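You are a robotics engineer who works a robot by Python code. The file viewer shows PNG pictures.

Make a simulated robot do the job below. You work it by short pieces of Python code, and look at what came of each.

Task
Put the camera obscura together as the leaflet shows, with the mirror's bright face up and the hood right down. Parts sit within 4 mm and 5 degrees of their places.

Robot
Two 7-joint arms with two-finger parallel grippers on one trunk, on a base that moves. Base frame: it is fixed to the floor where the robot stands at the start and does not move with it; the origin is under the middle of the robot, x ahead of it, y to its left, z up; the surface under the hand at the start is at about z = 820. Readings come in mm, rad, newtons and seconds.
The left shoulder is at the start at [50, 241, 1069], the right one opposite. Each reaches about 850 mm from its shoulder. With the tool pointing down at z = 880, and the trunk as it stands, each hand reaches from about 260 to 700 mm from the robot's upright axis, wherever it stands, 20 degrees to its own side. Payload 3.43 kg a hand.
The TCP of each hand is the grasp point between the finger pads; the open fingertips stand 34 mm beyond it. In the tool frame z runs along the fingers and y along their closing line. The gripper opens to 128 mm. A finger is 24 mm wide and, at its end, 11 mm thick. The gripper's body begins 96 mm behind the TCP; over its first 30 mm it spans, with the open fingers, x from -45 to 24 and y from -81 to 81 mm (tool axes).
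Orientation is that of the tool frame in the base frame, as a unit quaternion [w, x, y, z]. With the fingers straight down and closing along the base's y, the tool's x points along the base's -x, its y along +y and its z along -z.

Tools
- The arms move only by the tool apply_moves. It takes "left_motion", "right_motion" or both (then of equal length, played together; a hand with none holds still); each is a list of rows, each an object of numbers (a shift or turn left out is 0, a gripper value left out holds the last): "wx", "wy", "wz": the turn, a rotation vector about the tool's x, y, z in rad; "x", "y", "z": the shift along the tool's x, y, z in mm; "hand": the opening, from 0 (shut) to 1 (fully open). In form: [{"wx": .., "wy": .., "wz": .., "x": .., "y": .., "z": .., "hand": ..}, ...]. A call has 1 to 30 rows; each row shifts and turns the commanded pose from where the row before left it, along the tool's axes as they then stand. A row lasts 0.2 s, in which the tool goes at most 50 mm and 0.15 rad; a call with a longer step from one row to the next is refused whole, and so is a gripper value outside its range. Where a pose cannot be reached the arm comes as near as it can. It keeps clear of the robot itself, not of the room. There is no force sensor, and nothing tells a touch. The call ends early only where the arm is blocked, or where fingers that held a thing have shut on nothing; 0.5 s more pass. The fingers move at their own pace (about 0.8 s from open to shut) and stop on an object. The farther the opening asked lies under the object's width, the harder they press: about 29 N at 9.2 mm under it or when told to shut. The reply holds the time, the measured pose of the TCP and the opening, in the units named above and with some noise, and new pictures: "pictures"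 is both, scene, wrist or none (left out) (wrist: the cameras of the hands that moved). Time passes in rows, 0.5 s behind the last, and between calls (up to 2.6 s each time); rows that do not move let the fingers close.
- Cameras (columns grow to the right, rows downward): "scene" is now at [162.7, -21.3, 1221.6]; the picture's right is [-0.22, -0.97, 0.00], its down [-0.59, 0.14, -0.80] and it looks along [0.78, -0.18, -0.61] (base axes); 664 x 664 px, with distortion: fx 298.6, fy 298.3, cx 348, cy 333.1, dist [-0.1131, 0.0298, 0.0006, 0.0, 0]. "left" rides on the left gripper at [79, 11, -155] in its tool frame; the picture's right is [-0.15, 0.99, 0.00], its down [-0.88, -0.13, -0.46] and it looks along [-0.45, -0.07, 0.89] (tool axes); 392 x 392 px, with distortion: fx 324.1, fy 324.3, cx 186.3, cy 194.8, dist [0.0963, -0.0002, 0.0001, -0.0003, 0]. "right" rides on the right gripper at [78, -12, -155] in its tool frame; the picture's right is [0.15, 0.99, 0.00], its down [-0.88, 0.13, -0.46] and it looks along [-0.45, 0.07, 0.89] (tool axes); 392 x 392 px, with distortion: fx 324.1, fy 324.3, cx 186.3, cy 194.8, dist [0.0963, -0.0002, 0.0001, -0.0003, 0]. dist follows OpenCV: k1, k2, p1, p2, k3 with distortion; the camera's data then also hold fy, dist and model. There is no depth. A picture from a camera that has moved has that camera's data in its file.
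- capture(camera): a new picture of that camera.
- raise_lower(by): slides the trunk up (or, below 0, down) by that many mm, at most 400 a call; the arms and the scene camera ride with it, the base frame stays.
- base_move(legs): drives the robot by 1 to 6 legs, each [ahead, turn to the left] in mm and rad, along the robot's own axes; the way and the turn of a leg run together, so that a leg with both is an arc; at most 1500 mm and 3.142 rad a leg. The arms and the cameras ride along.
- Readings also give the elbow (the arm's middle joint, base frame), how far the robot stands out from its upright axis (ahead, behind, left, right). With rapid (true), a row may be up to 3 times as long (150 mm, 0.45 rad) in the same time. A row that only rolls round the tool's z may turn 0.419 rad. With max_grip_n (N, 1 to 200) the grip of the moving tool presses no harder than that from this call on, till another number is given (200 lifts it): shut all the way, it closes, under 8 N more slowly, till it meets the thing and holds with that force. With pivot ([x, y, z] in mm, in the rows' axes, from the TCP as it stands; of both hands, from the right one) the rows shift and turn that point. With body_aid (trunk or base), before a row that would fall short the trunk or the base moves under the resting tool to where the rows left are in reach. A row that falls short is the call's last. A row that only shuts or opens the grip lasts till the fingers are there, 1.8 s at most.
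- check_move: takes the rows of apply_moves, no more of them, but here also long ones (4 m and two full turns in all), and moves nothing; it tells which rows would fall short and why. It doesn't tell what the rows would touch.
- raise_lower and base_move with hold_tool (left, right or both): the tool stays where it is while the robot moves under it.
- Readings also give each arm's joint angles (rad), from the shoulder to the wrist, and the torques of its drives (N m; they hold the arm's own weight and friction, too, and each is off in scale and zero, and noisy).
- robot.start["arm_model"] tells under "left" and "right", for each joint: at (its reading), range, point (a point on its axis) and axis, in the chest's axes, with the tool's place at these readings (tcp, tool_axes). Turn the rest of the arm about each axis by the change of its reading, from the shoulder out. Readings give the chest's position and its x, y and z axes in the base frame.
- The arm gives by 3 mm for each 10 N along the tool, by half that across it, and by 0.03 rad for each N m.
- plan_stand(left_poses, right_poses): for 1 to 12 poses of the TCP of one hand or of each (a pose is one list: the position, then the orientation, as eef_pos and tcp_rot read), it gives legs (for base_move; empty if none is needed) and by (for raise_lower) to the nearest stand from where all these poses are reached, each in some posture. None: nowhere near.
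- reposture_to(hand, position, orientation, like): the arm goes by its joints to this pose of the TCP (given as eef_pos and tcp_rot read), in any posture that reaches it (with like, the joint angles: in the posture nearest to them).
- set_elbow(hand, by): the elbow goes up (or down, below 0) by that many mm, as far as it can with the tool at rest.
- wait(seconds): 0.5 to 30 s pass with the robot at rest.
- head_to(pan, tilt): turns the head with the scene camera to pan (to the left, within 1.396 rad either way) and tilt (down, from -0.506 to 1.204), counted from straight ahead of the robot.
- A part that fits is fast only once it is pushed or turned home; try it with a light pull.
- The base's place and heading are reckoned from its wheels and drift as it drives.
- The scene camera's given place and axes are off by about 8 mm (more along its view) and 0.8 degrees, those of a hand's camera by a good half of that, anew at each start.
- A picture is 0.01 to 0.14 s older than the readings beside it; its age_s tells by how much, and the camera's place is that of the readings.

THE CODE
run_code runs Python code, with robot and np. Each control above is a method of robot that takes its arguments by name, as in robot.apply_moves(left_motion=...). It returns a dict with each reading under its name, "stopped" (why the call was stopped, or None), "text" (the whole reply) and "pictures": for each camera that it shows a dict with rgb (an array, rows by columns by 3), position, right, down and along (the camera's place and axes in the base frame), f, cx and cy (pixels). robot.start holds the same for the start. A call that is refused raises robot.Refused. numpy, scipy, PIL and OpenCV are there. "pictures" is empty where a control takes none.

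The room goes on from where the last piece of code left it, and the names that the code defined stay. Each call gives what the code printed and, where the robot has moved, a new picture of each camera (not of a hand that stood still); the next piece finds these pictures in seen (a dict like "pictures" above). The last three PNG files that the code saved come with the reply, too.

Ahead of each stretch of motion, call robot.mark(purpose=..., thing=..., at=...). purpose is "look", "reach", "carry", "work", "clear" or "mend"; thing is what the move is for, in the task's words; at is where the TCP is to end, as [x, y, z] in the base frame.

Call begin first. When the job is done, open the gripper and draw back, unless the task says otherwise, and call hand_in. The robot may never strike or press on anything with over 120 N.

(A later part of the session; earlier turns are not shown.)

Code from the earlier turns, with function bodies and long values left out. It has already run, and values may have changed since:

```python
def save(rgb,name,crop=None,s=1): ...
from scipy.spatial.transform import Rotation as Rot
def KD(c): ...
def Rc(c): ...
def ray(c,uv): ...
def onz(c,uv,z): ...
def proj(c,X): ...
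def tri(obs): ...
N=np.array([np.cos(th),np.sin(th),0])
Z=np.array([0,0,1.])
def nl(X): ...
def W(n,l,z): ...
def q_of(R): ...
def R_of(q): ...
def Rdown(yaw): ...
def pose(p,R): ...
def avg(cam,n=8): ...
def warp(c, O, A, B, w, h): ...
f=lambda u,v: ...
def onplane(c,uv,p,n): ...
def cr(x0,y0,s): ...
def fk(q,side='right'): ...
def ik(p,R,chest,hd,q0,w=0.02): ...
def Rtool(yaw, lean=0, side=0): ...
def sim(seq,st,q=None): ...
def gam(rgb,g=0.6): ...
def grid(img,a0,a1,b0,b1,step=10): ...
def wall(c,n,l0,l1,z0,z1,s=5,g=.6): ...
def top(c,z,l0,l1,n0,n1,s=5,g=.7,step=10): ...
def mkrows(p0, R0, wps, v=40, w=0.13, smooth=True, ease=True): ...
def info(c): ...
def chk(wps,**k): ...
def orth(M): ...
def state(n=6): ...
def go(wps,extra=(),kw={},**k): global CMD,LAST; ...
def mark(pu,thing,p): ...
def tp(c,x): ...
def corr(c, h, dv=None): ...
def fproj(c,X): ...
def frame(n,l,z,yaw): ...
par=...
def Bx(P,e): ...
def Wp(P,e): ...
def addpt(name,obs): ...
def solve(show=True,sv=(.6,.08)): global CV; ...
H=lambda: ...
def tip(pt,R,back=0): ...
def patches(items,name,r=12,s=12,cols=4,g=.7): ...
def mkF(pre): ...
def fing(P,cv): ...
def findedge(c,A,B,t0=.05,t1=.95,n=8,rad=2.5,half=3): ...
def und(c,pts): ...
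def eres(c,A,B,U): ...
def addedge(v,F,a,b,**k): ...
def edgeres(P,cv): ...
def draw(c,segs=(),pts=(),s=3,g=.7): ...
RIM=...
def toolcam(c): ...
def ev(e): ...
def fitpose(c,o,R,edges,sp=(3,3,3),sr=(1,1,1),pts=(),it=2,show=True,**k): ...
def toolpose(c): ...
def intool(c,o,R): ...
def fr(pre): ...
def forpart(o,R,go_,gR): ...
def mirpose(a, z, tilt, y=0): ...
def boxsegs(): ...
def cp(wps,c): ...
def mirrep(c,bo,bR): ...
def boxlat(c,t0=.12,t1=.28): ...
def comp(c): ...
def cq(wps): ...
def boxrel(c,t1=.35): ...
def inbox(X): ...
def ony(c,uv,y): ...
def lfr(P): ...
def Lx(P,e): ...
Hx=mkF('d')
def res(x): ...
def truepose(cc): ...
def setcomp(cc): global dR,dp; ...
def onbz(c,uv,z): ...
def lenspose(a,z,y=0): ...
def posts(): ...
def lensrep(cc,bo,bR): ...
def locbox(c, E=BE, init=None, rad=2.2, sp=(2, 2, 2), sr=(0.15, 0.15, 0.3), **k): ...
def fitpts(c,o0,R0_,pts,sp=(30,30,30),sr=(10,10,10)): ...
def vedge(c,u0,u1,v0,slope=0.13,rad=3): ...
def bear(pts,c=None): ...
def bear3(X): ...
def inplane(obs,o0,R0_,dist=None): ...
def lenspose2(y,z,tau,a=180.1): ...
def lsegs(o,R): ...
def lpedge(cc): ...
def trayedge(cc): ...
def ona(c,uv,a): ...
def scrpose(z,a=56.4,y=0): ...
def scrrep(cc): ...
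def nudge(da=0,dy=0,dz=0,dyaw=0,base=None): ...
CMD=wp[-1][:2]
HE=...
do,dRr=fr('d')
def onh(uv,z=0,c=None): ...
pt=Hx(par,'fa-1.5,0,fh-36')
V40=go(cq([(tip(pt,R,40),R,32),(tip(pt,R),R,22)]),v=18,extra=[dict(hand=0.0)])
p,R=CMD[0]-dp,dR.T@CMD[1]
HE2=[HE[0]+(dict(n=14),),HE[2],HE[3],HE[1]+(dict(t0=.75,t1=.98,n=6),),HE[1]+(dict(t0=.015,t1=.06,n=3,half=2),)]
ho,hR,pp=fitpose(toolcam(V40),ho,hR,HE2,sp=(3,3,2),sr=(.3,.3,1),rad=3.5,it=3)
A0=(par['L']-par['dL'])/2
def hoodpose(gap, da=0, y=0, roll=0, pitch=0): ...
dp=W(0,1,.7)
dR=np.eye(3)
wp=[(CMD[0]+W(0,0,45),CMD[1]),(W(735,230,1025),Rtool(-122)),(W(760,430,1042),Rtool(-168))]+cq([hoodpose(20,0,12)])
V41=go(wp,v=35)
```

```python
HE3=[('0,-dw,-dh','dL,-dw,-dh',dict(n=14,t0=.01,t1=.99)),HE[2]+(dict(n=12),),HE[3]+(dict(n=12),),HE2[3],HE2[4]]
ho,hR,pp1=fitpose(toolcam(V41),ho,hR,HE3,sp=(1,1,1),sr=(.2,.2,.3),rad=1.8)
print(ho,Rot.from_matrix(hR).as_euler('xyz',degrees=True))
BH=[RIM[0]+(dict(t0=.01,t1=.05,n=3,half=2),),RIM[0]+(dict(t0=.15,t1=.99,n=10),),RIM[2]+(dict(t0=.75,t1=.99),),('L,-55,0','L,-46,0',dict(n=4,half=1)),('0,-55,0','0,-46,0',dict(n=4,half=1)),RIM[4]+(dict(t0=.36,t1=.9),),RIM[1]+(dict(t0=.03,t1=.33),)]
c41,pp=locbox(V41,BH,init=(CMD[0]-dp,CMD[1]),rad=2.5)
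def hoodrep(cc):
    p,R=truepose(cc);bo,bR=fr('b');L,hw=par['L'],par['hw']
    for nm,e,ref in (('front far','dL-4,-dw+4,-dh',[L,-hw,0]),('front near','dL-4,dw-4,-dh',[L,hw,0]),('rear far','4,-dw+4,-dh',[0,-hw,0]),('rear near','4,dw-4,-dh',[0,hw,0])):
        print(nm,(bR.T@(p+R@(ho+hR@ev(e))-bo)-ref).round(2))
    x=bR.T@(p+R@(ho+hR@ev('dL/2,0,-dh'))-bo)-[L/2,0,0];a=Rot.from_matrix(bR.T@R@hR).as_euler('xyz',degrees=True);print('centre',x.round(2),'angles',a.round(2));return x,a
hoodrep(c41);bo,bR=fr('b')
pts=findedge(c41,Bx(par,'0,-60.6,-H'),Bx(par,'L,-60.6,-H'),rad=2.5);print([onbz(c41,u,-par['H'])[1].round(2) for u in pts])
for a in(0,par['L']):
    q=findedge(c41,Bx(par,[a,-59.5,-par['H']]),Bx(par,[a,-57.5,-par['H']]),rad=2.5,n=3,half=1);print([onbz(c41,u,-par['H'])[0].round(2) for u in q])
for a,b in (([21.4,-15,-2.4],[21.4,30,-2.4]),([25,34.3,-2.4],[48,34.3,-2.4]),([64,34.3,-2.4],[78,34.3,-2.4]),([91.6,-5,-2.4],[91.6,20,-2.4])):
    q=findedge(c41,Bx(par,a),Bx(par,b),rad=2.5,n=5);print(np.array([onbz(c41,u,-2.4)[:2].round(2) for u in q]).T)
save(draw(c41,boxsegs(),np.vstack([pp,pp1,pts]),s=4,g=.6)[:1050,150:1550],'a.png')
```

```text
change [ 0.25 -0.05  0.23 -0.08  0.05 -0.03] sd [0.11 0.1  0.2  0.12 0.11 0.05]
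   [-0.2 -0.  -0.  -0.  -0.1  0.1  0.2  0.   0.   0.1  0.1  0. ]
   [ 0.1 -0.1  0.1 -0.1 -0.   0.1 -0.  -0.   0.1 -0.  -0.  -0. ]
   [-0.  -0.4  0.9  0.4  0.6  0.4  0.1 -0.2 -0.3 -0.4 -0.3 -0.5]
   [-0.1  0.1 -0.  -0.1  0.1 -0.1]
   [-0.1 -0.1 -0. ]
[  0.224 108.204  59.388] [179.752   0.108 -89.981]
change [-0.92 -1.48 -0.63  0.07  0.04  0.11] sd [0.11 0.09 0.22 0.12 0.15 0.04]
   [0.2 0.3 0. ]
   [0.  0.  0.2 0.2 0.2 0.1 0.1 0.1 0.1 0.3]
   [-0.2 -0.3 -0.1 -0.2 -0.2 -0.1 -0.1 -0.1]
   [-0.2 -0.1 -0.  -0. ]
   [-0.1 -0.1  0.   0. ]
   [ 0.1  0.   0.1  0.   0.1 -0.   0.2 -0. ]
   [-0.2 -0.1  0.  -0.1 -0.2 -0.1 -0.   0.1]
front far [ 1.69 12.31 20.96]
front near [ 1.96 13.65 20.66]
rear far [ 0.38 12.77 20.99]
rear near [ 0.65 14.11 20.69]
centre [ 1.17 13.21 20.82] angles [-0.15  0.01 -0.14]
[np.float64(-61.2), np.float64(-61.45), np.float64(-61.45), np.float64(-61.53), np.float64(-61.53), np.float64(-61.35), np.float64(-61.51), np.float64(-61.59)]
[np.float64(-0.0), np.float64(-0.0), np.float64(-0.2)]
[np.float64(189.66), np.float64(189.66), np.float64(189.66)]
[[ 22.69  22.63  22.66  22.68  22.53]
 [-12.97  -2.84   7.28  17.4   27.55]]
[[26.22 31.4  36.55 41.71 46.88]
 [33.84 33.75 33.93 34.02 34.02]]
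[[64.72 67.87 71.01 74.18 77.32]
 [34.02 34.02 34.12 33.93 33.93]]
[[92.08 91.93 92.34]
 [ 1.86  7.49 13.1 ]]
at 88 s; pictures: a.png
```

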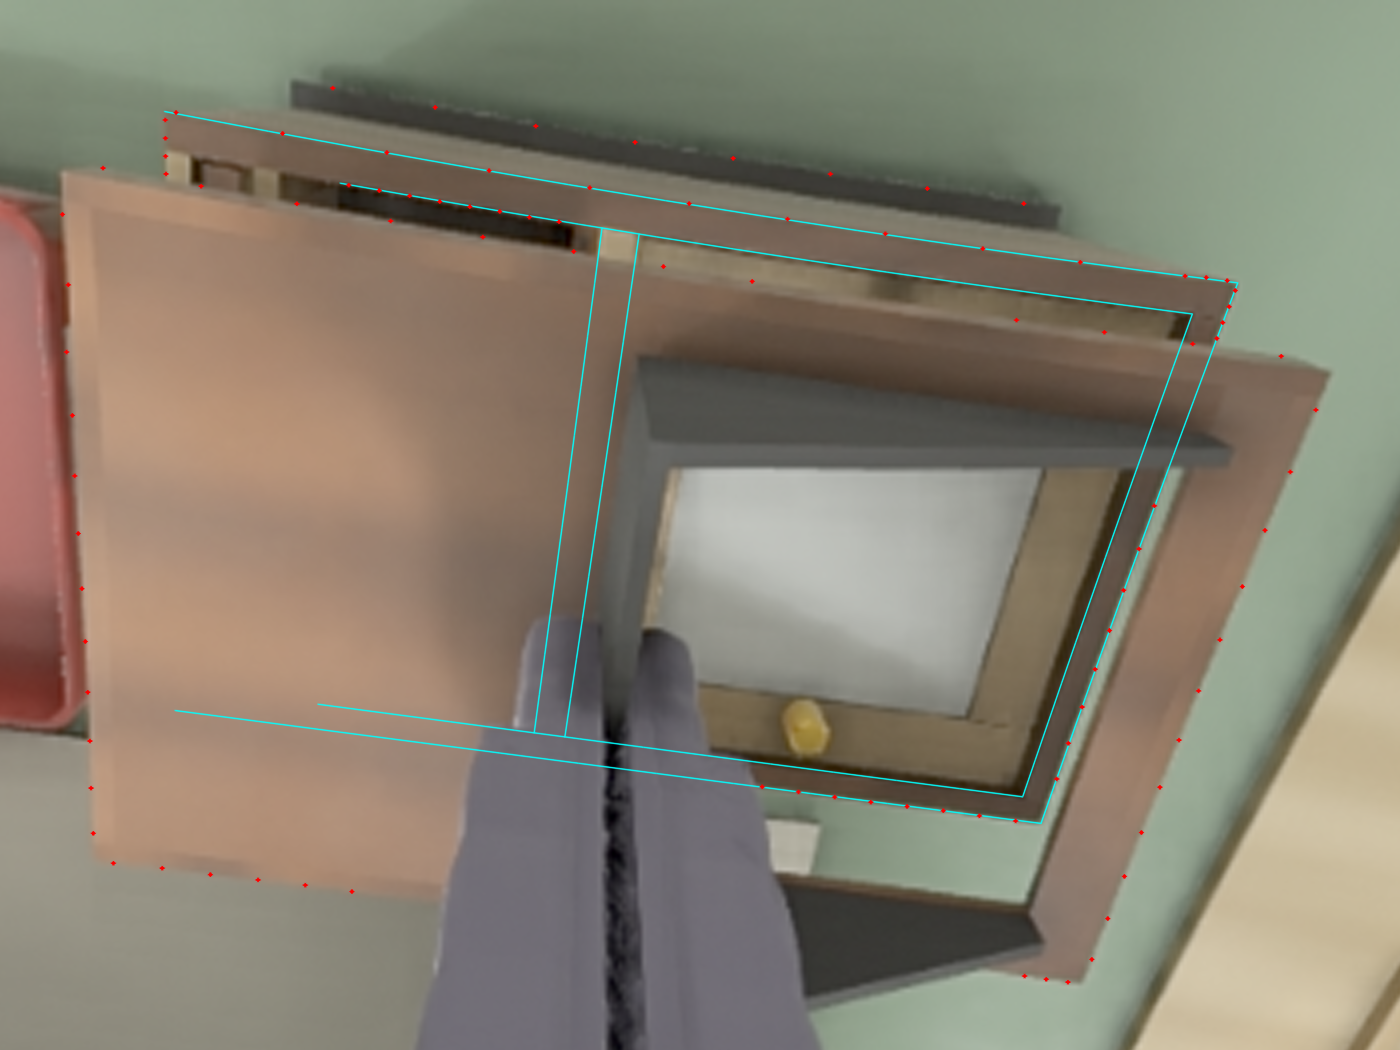

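```python
setcomp(c41)
V42=go(cq([hoodpose(12),hoodpose(3)]),v=5)
Hh=-par['H']
BH2=[([0,-61.47,Hh],[189.5,-61.47,Hh],dict(n=12)),([-.05,-60,Hh],[-.05,-58,Hh],dict(n=3,half=1)),([189.66,-60,Hh],[189.66,-58,Hh],dict(n=3,half=1)),([22.65,-15,-2.4],[22.65,30,-2.4]),([25,33.95,-2.4],[48,33.95,-2.4],dict(n=5)),([64,33.98,-2.4],[78,33.98,-2.4],dict(n=4)),([92.1,-15,-2.4],[92.1,12,-2.4],dict(n=6)),RIM[1]+(dict(t0=.1,t1=.33),)]
c42,pp=locbox(V42,BH2[:-1],rad=2.2);x,a=hoodrep(c42)
save(draw(c42,boxsegs(),pp,s=4,g=.6)[:1050,150:1550],'a.png')
```

```text
dp [1.366 0.074 0.008] [0.009 0.079 0.107]
tcp [ 782.2  566.2 1004.6] cmd [ 783.9  565.4 1005.4] rot err deg [0.28 0.32 0.21] open 2.2 
q [ 1.6   1.17 -1.46  1.03 -1.63  1.7   0.88] tau [11.64 -0.48  5.78 -0.09  0.01 -0.1  -0.06] elbow [ 575.  354. 1204.] chest [303.0, 371.8, 1199.3]
change [0.05 0.55 0.05 0.04 0.02 0.02] sd [0.13 0.21 0.35 0.12 0.08 0.09]
   [ 0.1 -0.1  0.  -0.1 -0.1  0.1 -0.  -0.1  0.1 -0.3  0.1  0.3]
   [ 0.1  0.1 -0.1]
   [-0. -0. -0.]
   [ 0.1  0.  -0.1  0.  -0.1 -0.1  0.  -0.1]
   [ 0.2 -0.  -0.  -0.1 -0.1]
   [0.1]
   [ 0.3  0.2  0.   0.1 -2.1]
front far [ 0.58 -1.28  3.06]
front near [0.62 0.06 2.97]
rear far [-0.73 -1.22  2.99]
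rear near [-0.69  0.12  2.9 ]
centre [-0.05 -0.58  2.98] angles [-0.04 -0.02 -0.02]
at 89 s; pictures: scene, right, a.png
```

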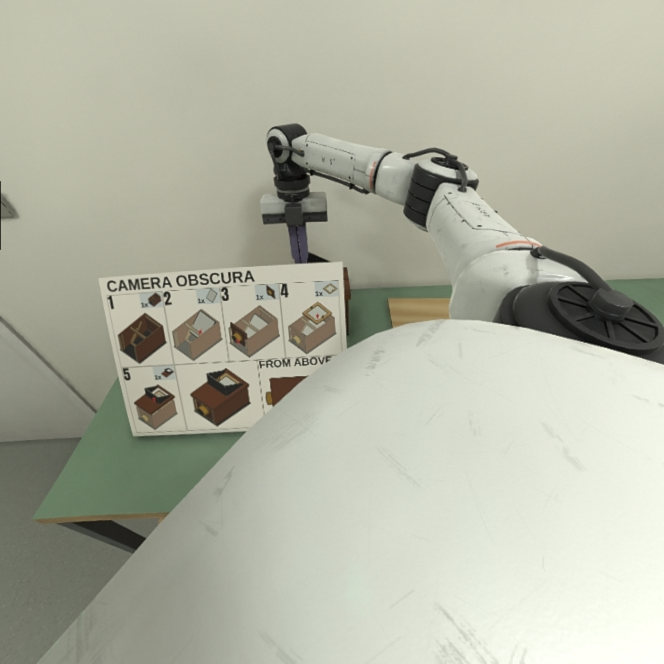

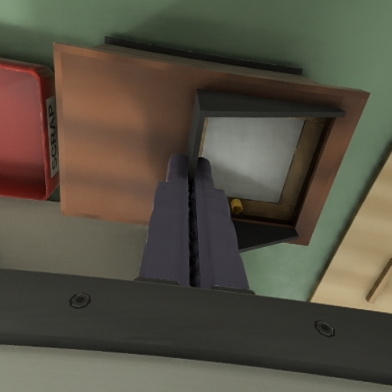

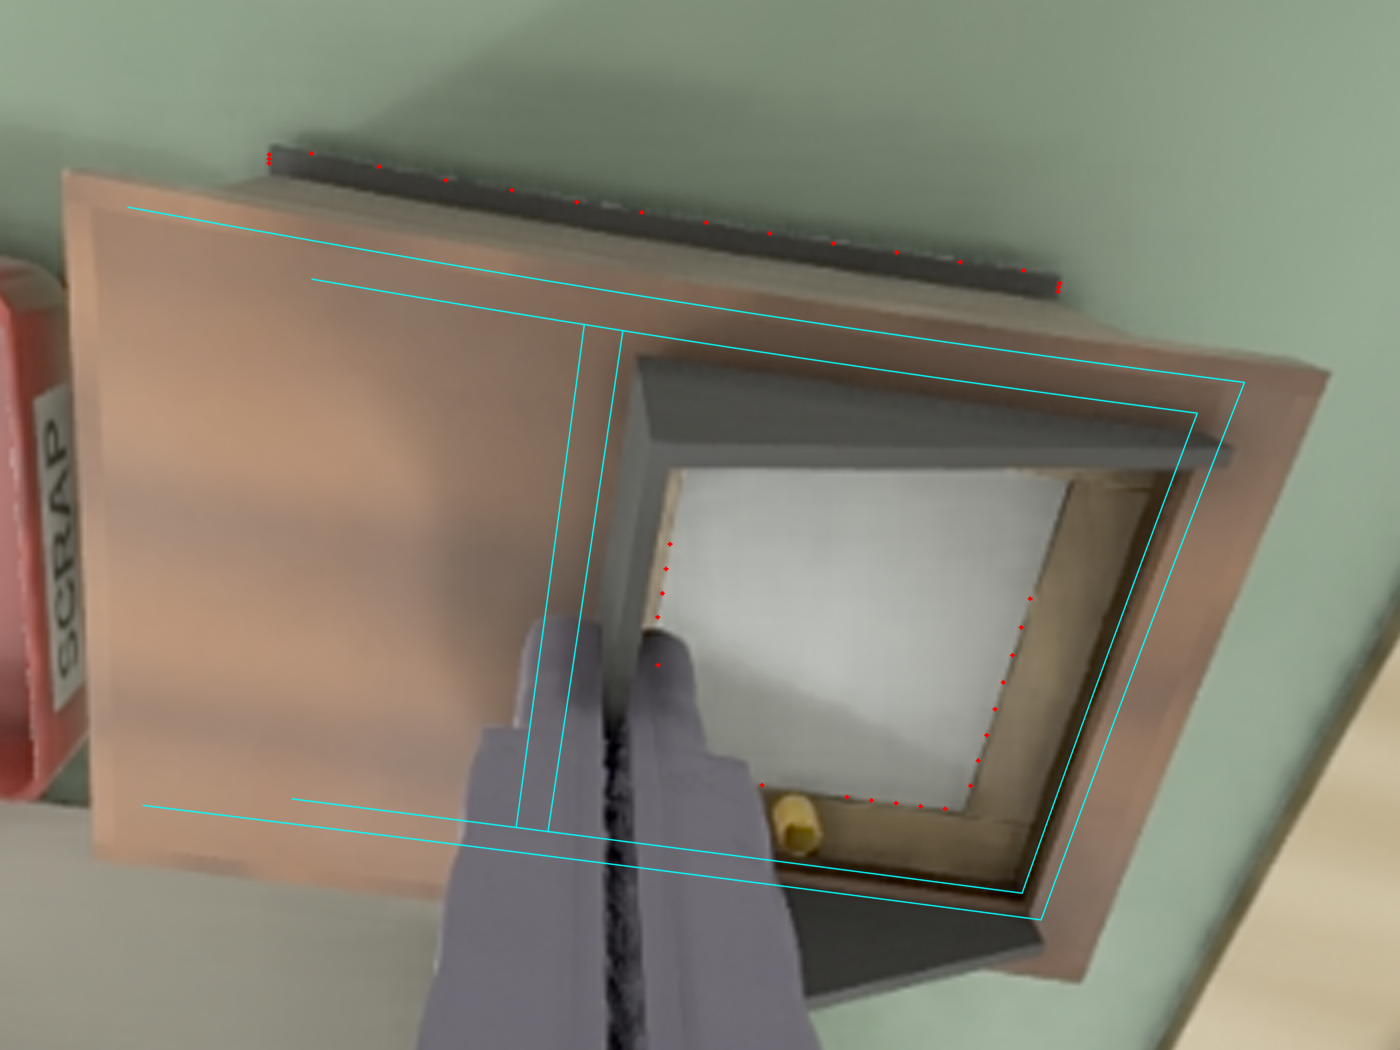

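```python
BH3=BH2[:5]+[([92.1,-25,-2.4],[92.1,-1,-2.4],dict(n=6))]
mark("work","hood",hoodpose(-9)[0])
V43=go([nudge(0,.45,-2.0)],v=2)
c43,pp=locbox(V43,BH3,rad=2.2,show=False);x,a=hoodrep(c43)
if abs(x[0])<.5 and abs(x[1])<.5:
    V44=go([nudge(-x[0]*.5,-x[1]*.5,-x[2]-3.5)],v=1.8)
    c44,pp=locbox(V44,BH3,init=(CMD[0]-dp+Z,dR.T@CMD[1]),rad=2.5,show=False);x,a=hoodrep(c44)
```

```text
tcp [ 780.2  565.9 1003.4] cmd [ 783.4  565.4 1003.4] rot err deg [0.25 0.22 0.06] open 2.2 
q [ 1.6   1.18 -1.46  1.03 -1.63  1.69  0.89] tau [11.67 -0.56  5.79 -0.13  0.02 -0.08 -0.06] elbow [ 571.  356. 1204.] chest [303.0, 371.8, 1199.3]
front far [ 0.91 -0.55  1.49]
front near [0.83 0.8  1.27]
rear far [-0.4  -0.68  1.56]
rear near [-0.48  0.66  1.34]
centre [0.21 0.06 1.42] angles [-0.11  0.02  0.04]
tcp [781.1 565.3 999.1] cmd [783.4 565.3 998.5] rot err deg [0.3  0.2  0.18] open 2.2 
q [ 1.58  1.18 -1.46  1.03 -1.63  1.68  0.89] tau [11.73 -0.39  5.61 -0.36 -0.1   0.03 -0.06] elbow [ 573.  352. 1203.] chest [303.0, 371.8, 1199.3]
front far [ 0.38 -0.63 -3.22]
front near [ 0.34  0.72 -3.39]
rear far [-0.93 -0.7  -3.34]
rear near [-0.97  0.64 -3.51]
centre [-0.29  0.01 -3.37] angles [-0.08 -0.04  0.02]
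at 91 s; pictures: scene, right
```

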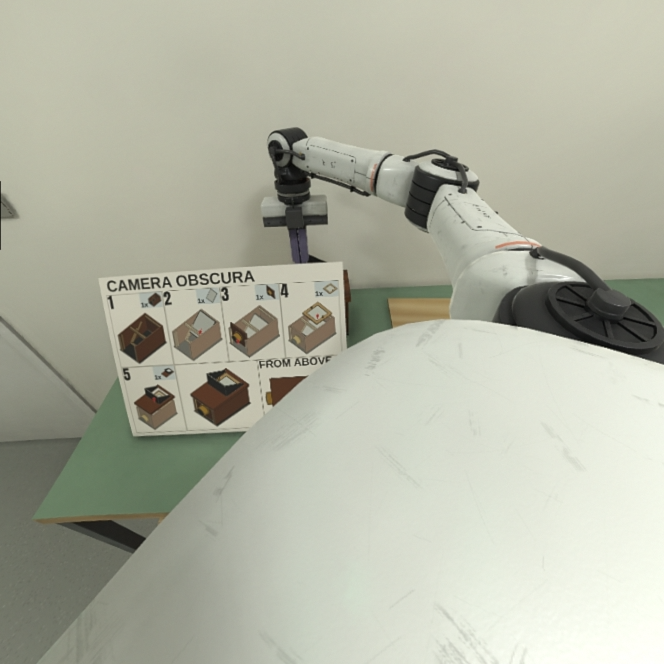

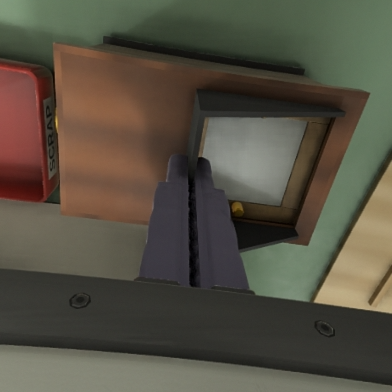

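```python
V45=go([nudge(.15,0,-11)],v=2.5)
c45,pp=locbox(V45,BH3,init=(truepose(c44)[0]-Z*6,truepose(c44)[1]),rad=2.8,show=True);x,a=hoodrep(c45)
_=fitpose(toolcam(V45),ho,hR,HE3[1:],sp=(1,1,3),sr=(.5,.5,.3),rad=2.5)
t=toolcam(V41)
def hy(c,uv,y):
    return hR.T@(onplane(toolcam(c),uv,ho+hR[:,1]*y,hR[:,1])-ho)
print('lid underside',[hy(V41,u,45.4).round(1) for u in findedge(toolcam(V41),ho+hR@[20,45.4,-3.5],ho+hR@[55,45.4,-3.5],rad=2.5,n=4)])
save(gam(V45['rgb'],.6),'a.png',(30,20,392,270),3.6)
```

```text
tcp [781.9 565.3 993.4] cmd [783.4 565.4 987.5] rot err deg [0.22 0.07 0.21] open 2.3 
q [ 1.57  1.17 -1.46  1.02 -1.62  1.67  0.88] tau [ 6.13 -0.64  3.07  0.45  0.57 -0.23 -0.08] elbow [ 568.  357. 1199.] chest [301.8, 371.0, 1198.6]
change [-0.11 -0.16 -1.34 -0.01  0.01 -0.05] sd [0.1  0.19 0.29 0.11 0.07 0.09]
   [-0.1  0.   0.1 -0.1 -0.1  0.1  0.  -0.1  0.1 -0.4 -0.1  0.7]
   [-0. -0. -0.]
   [0. 0. 0.]
   [ 0.1  0.2 -0.  -0.  -0.  -0.  -0.1 -0. ]
   [ 0.1 -0.  -0.  -0.  -0.1]
   [ 0.  -0.1 -0.1  0.1  0.  -0.2]
front far [ 0.54 -0.3  -7.86]
front near [ 0.39  1.04 -8.01]
rear far [-0.77 -0.54 -8.  ]
rear near [-0.91  0.8  -8.16]
centre [-0.19  0.25 -8.01] angles [-0.08 -0.04  0.07]
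change [-0.1   0.17  0.07 -0.07  0.15  0.04] sd [0.13 0.2  0.24 0.17 0.16 0.08]
   [ 0.  -0.   0.1 -0.  -0.  -0.  -0.1 -0.   0.1  0.   0.   0. ]
   [-0.1 -0.2 -0.1  1.2  2.1 -0.2  0.1 -0.1  0.1 -0.1 -0.2]
   [ 0.   0.1 -0.1  0.   0.1 -0.1]
   [-0.1 -0.   0.1]
lid underside [array([21.9, 45.4, -3. ]), array([32.3, 45.4, -3.2]), array([42.8, 45.4, -3.3]), array([53.4, 45.4, -3. ])]
at 92 s; pictures: scene, right, a.png
```

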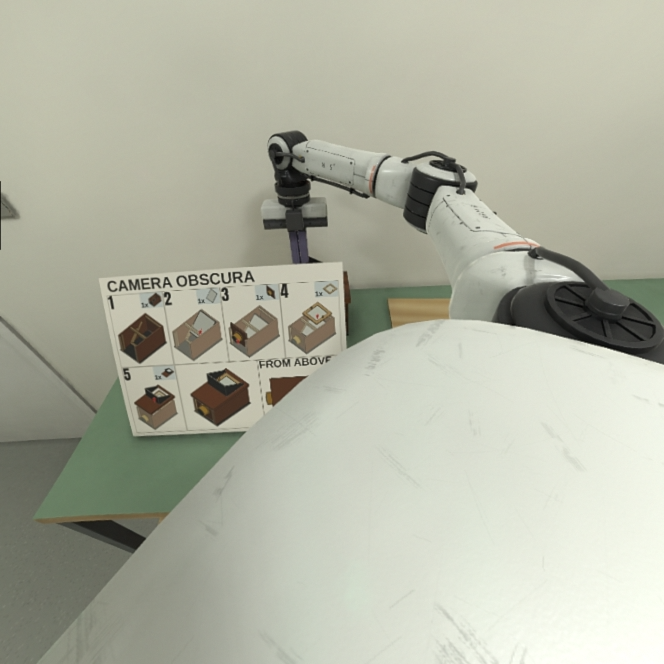

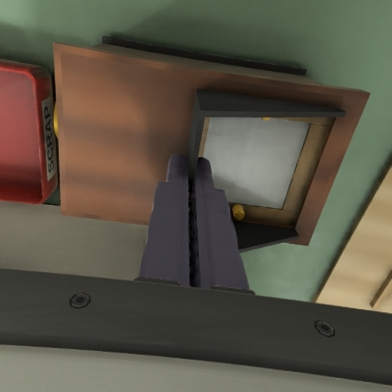

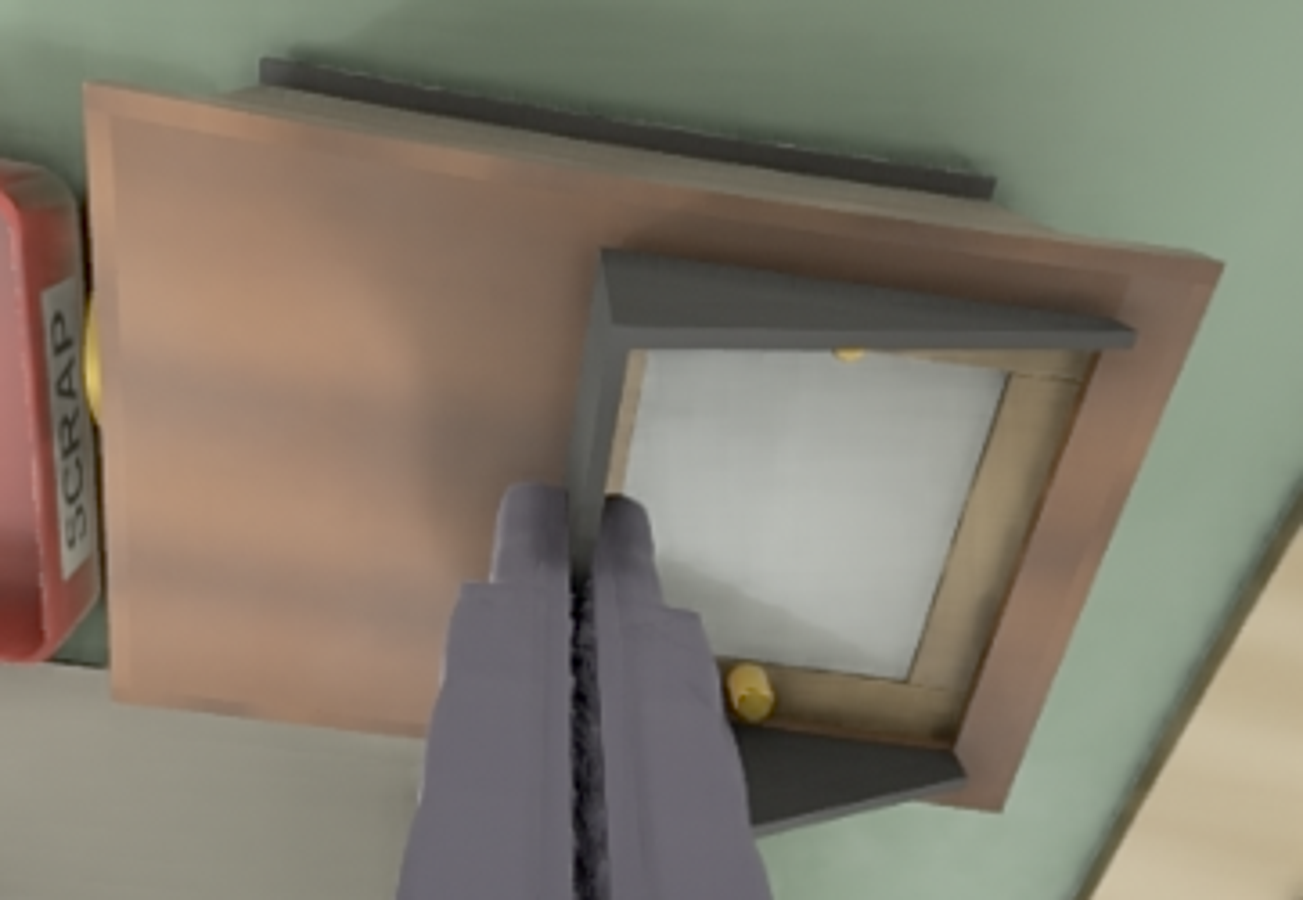

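```python
ims=[]
for v in (V40,V41):
    t=toolcam(v)
    w1=warp(t,ho+hR@[24,-30,0],hR@[-16,0,0],hR@[0,60,0],640,200)
    w2=warp(t,ho+hR@[25,36,0],hR@[0,16,0],hR@[35,0,0],640,200)
    ims.append(np.hstack([grid(gam(w1,.6),24,8,0,1,1),grid(gam(w2,.6),36,52,0,1,1)]))
save(np.vstack(ims),'a.png')
print('camera in hood axes',hR.T@(toolcam(V41)['position']-ho))
```

```text
camera in hood axes [121.494 -83.047 219.162]
at 92 s; pictures: a.png
```

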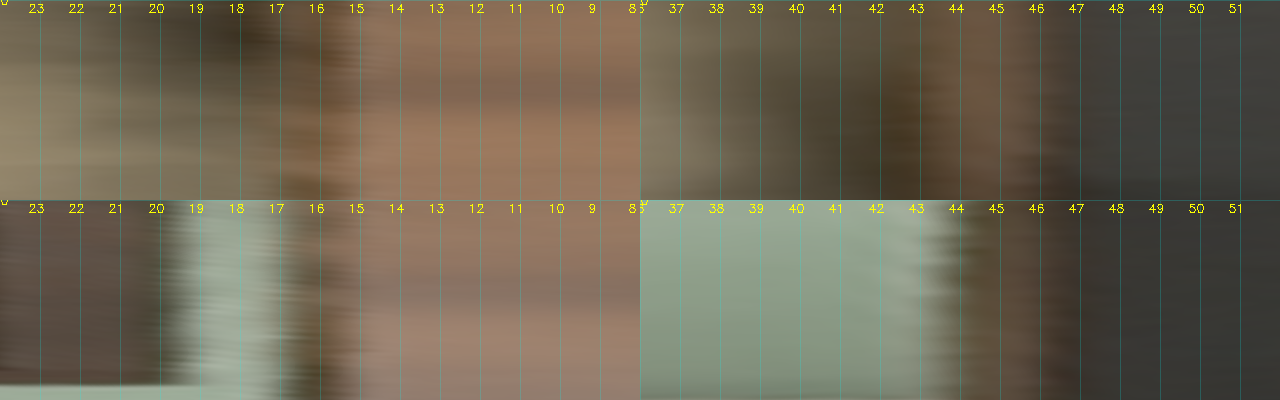

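```python
V46=go([nudge(0,0,-3)],v=2)
c46,pp=locbox(V46,BH3,init=truepose(c45),rad=2.5,show=False)
ho,hR,_=fitpose(toolcam(V46),ho,hR,HE3[1:],sp=(.5,.5,3),sr=(.2,.2,.3),rad=2,show=False);print(ho)
x,a=hoodrep(c46)
```

```text
tcp [781.8 565.3 993.5] cmd [783.4 565.4 984.5] rot err deg [0.26 0.12 0.21] open 2.3 
q [ 1.57  1.17 -1.46  1.02 -1.62  1.67  0.88] tau [ 3.88 -1.35  1.74  0.69  0.72 -0.22 -0.02] elbow [ 568.  357. 1199.] chest [301.3, 371.2, 1198.6]
[  0.012 108.396  59.349]
front far [ 0.32 -0.36 -8.1 ]
front near [ 0.31  0.98 -8.26]
rear far [-0.99 -0.37 -7.89]
rear near [-1.    0.97 -8.05]
centre [-0.34  0.31 -8.08] angles [-0.08  0.06  0.01]
at 93 s; pictures: scene
```

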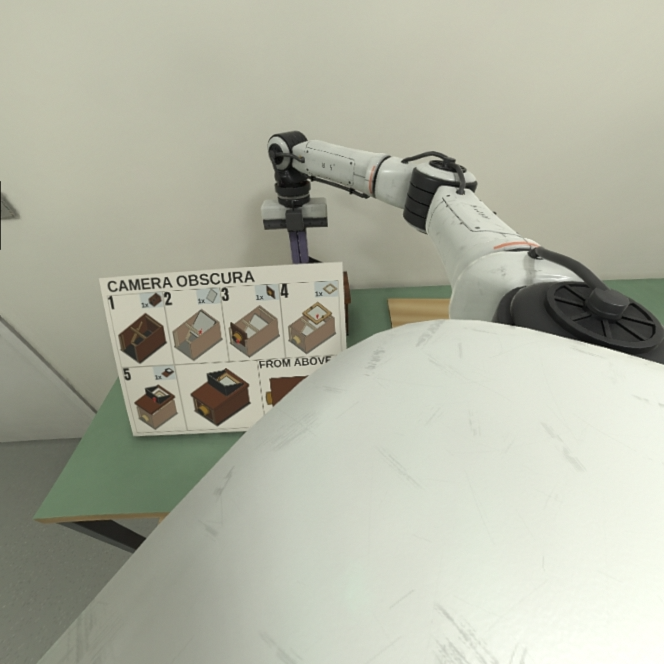

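```python
p1=nudge(0,0,8)
wp=[(nudge(0,0,65)[0],CMD[1],40),(nudge(-10,0,160)[0],CMD[1],128)]
mark("clear","hood",wp[-1][0])
rows=mkrows(CMD[0],CMD[1],[p1],v=4)+[dict(hand=34/128)]+mkrows(p1[0],p1[1],wp,v=30)
print(robot.check_move(right_motion=rows)['text'])
LAST=robot.apply_moves(right_motion=rows);CMD=wp[-1][:2];print(LAST['stopped'])
V47=state();info(V47)
c47,pp=locbox(V47,BH3,init=toolpose(V47),rad=2.2,show=False)
bo,bR=fr('b')
o,R,pp1=fitpose(c47,bo+bR@[A0,0,4.5],bR,[HE[0],HE[1],HE[2],HE[3]],sp=(2,2,3),sr=(1,1,1),rad=1.8,show=False)
print('hood',inbox(o)-[A0,0,0],Rot.from_matrix(bR.T@R).as_euler('xyz',degrees=True),'box shift',nl(toolpose(V47)[0]-truepose(c47)[0]))
save(gam(V47['rgb'],.7),'a.png',(70,20,340,220),4.5)
```

```text
every row is in reach
None
tcp [ 781.5  554.8 1143.6] cmd [ 783.1  555.4 1144.5] rot err deg [0.25 0.11 0.24] open 127.5 
q [ 1.89  1.05 -1.4   0.83 -1.77  2.01  0.78] tau [11.57 -3.66  4.27  1.12 -0.04 -0.11 -0.01] elbow [ 569.  387. 1257.] chest [302.9, 370.1, 1199.0]
hood [-0.451 -0.801  5.778] [ 1.047 -0.288  0.1  ] box shift [-0.21   1.225 -1.443]
at 96 s; pictures: scene, right, a.png
```

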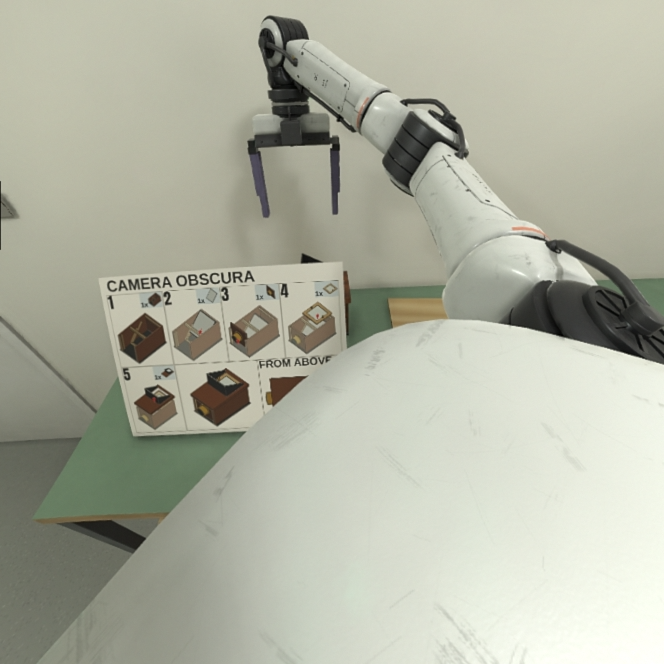

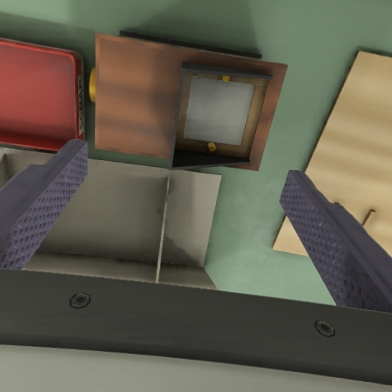

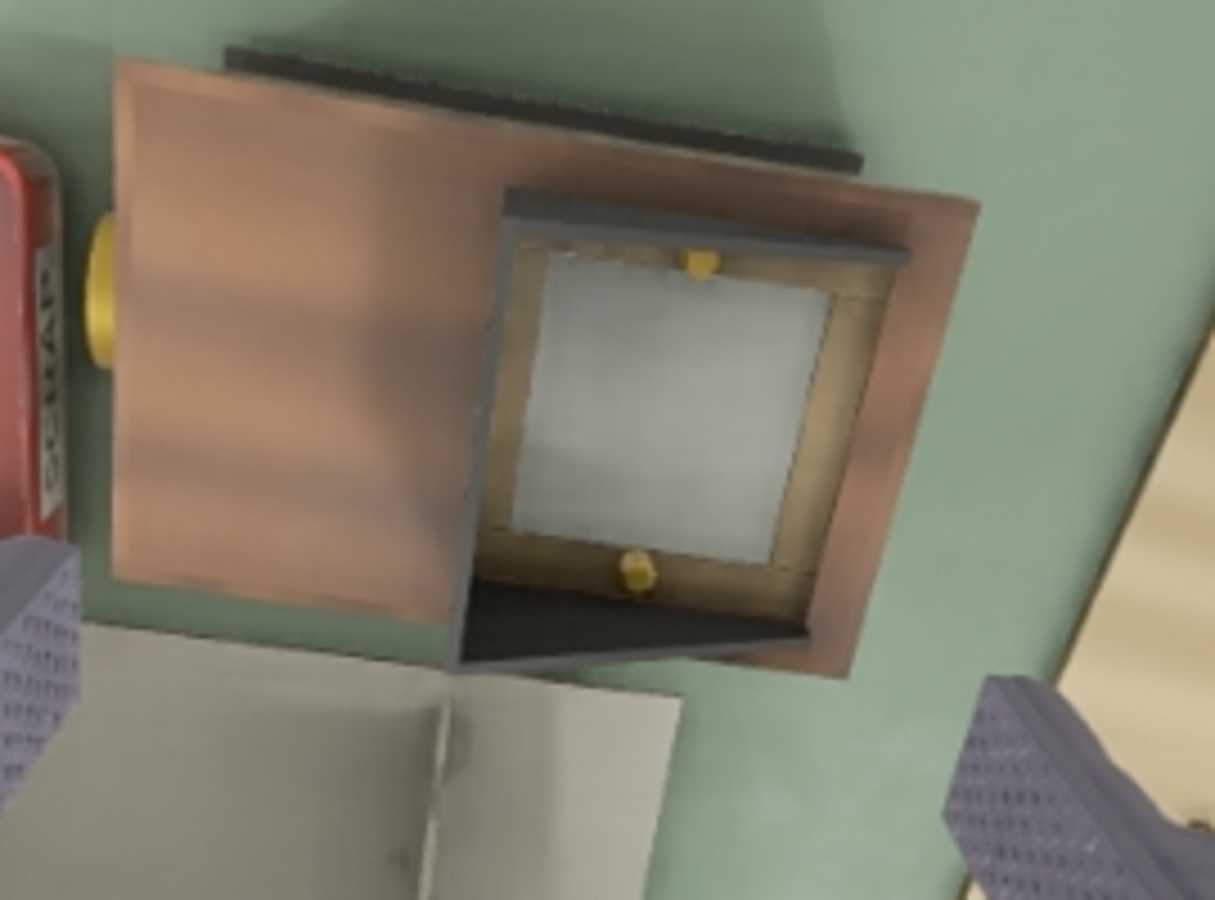

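Request:
hand_in()

```text
Handed in.
```

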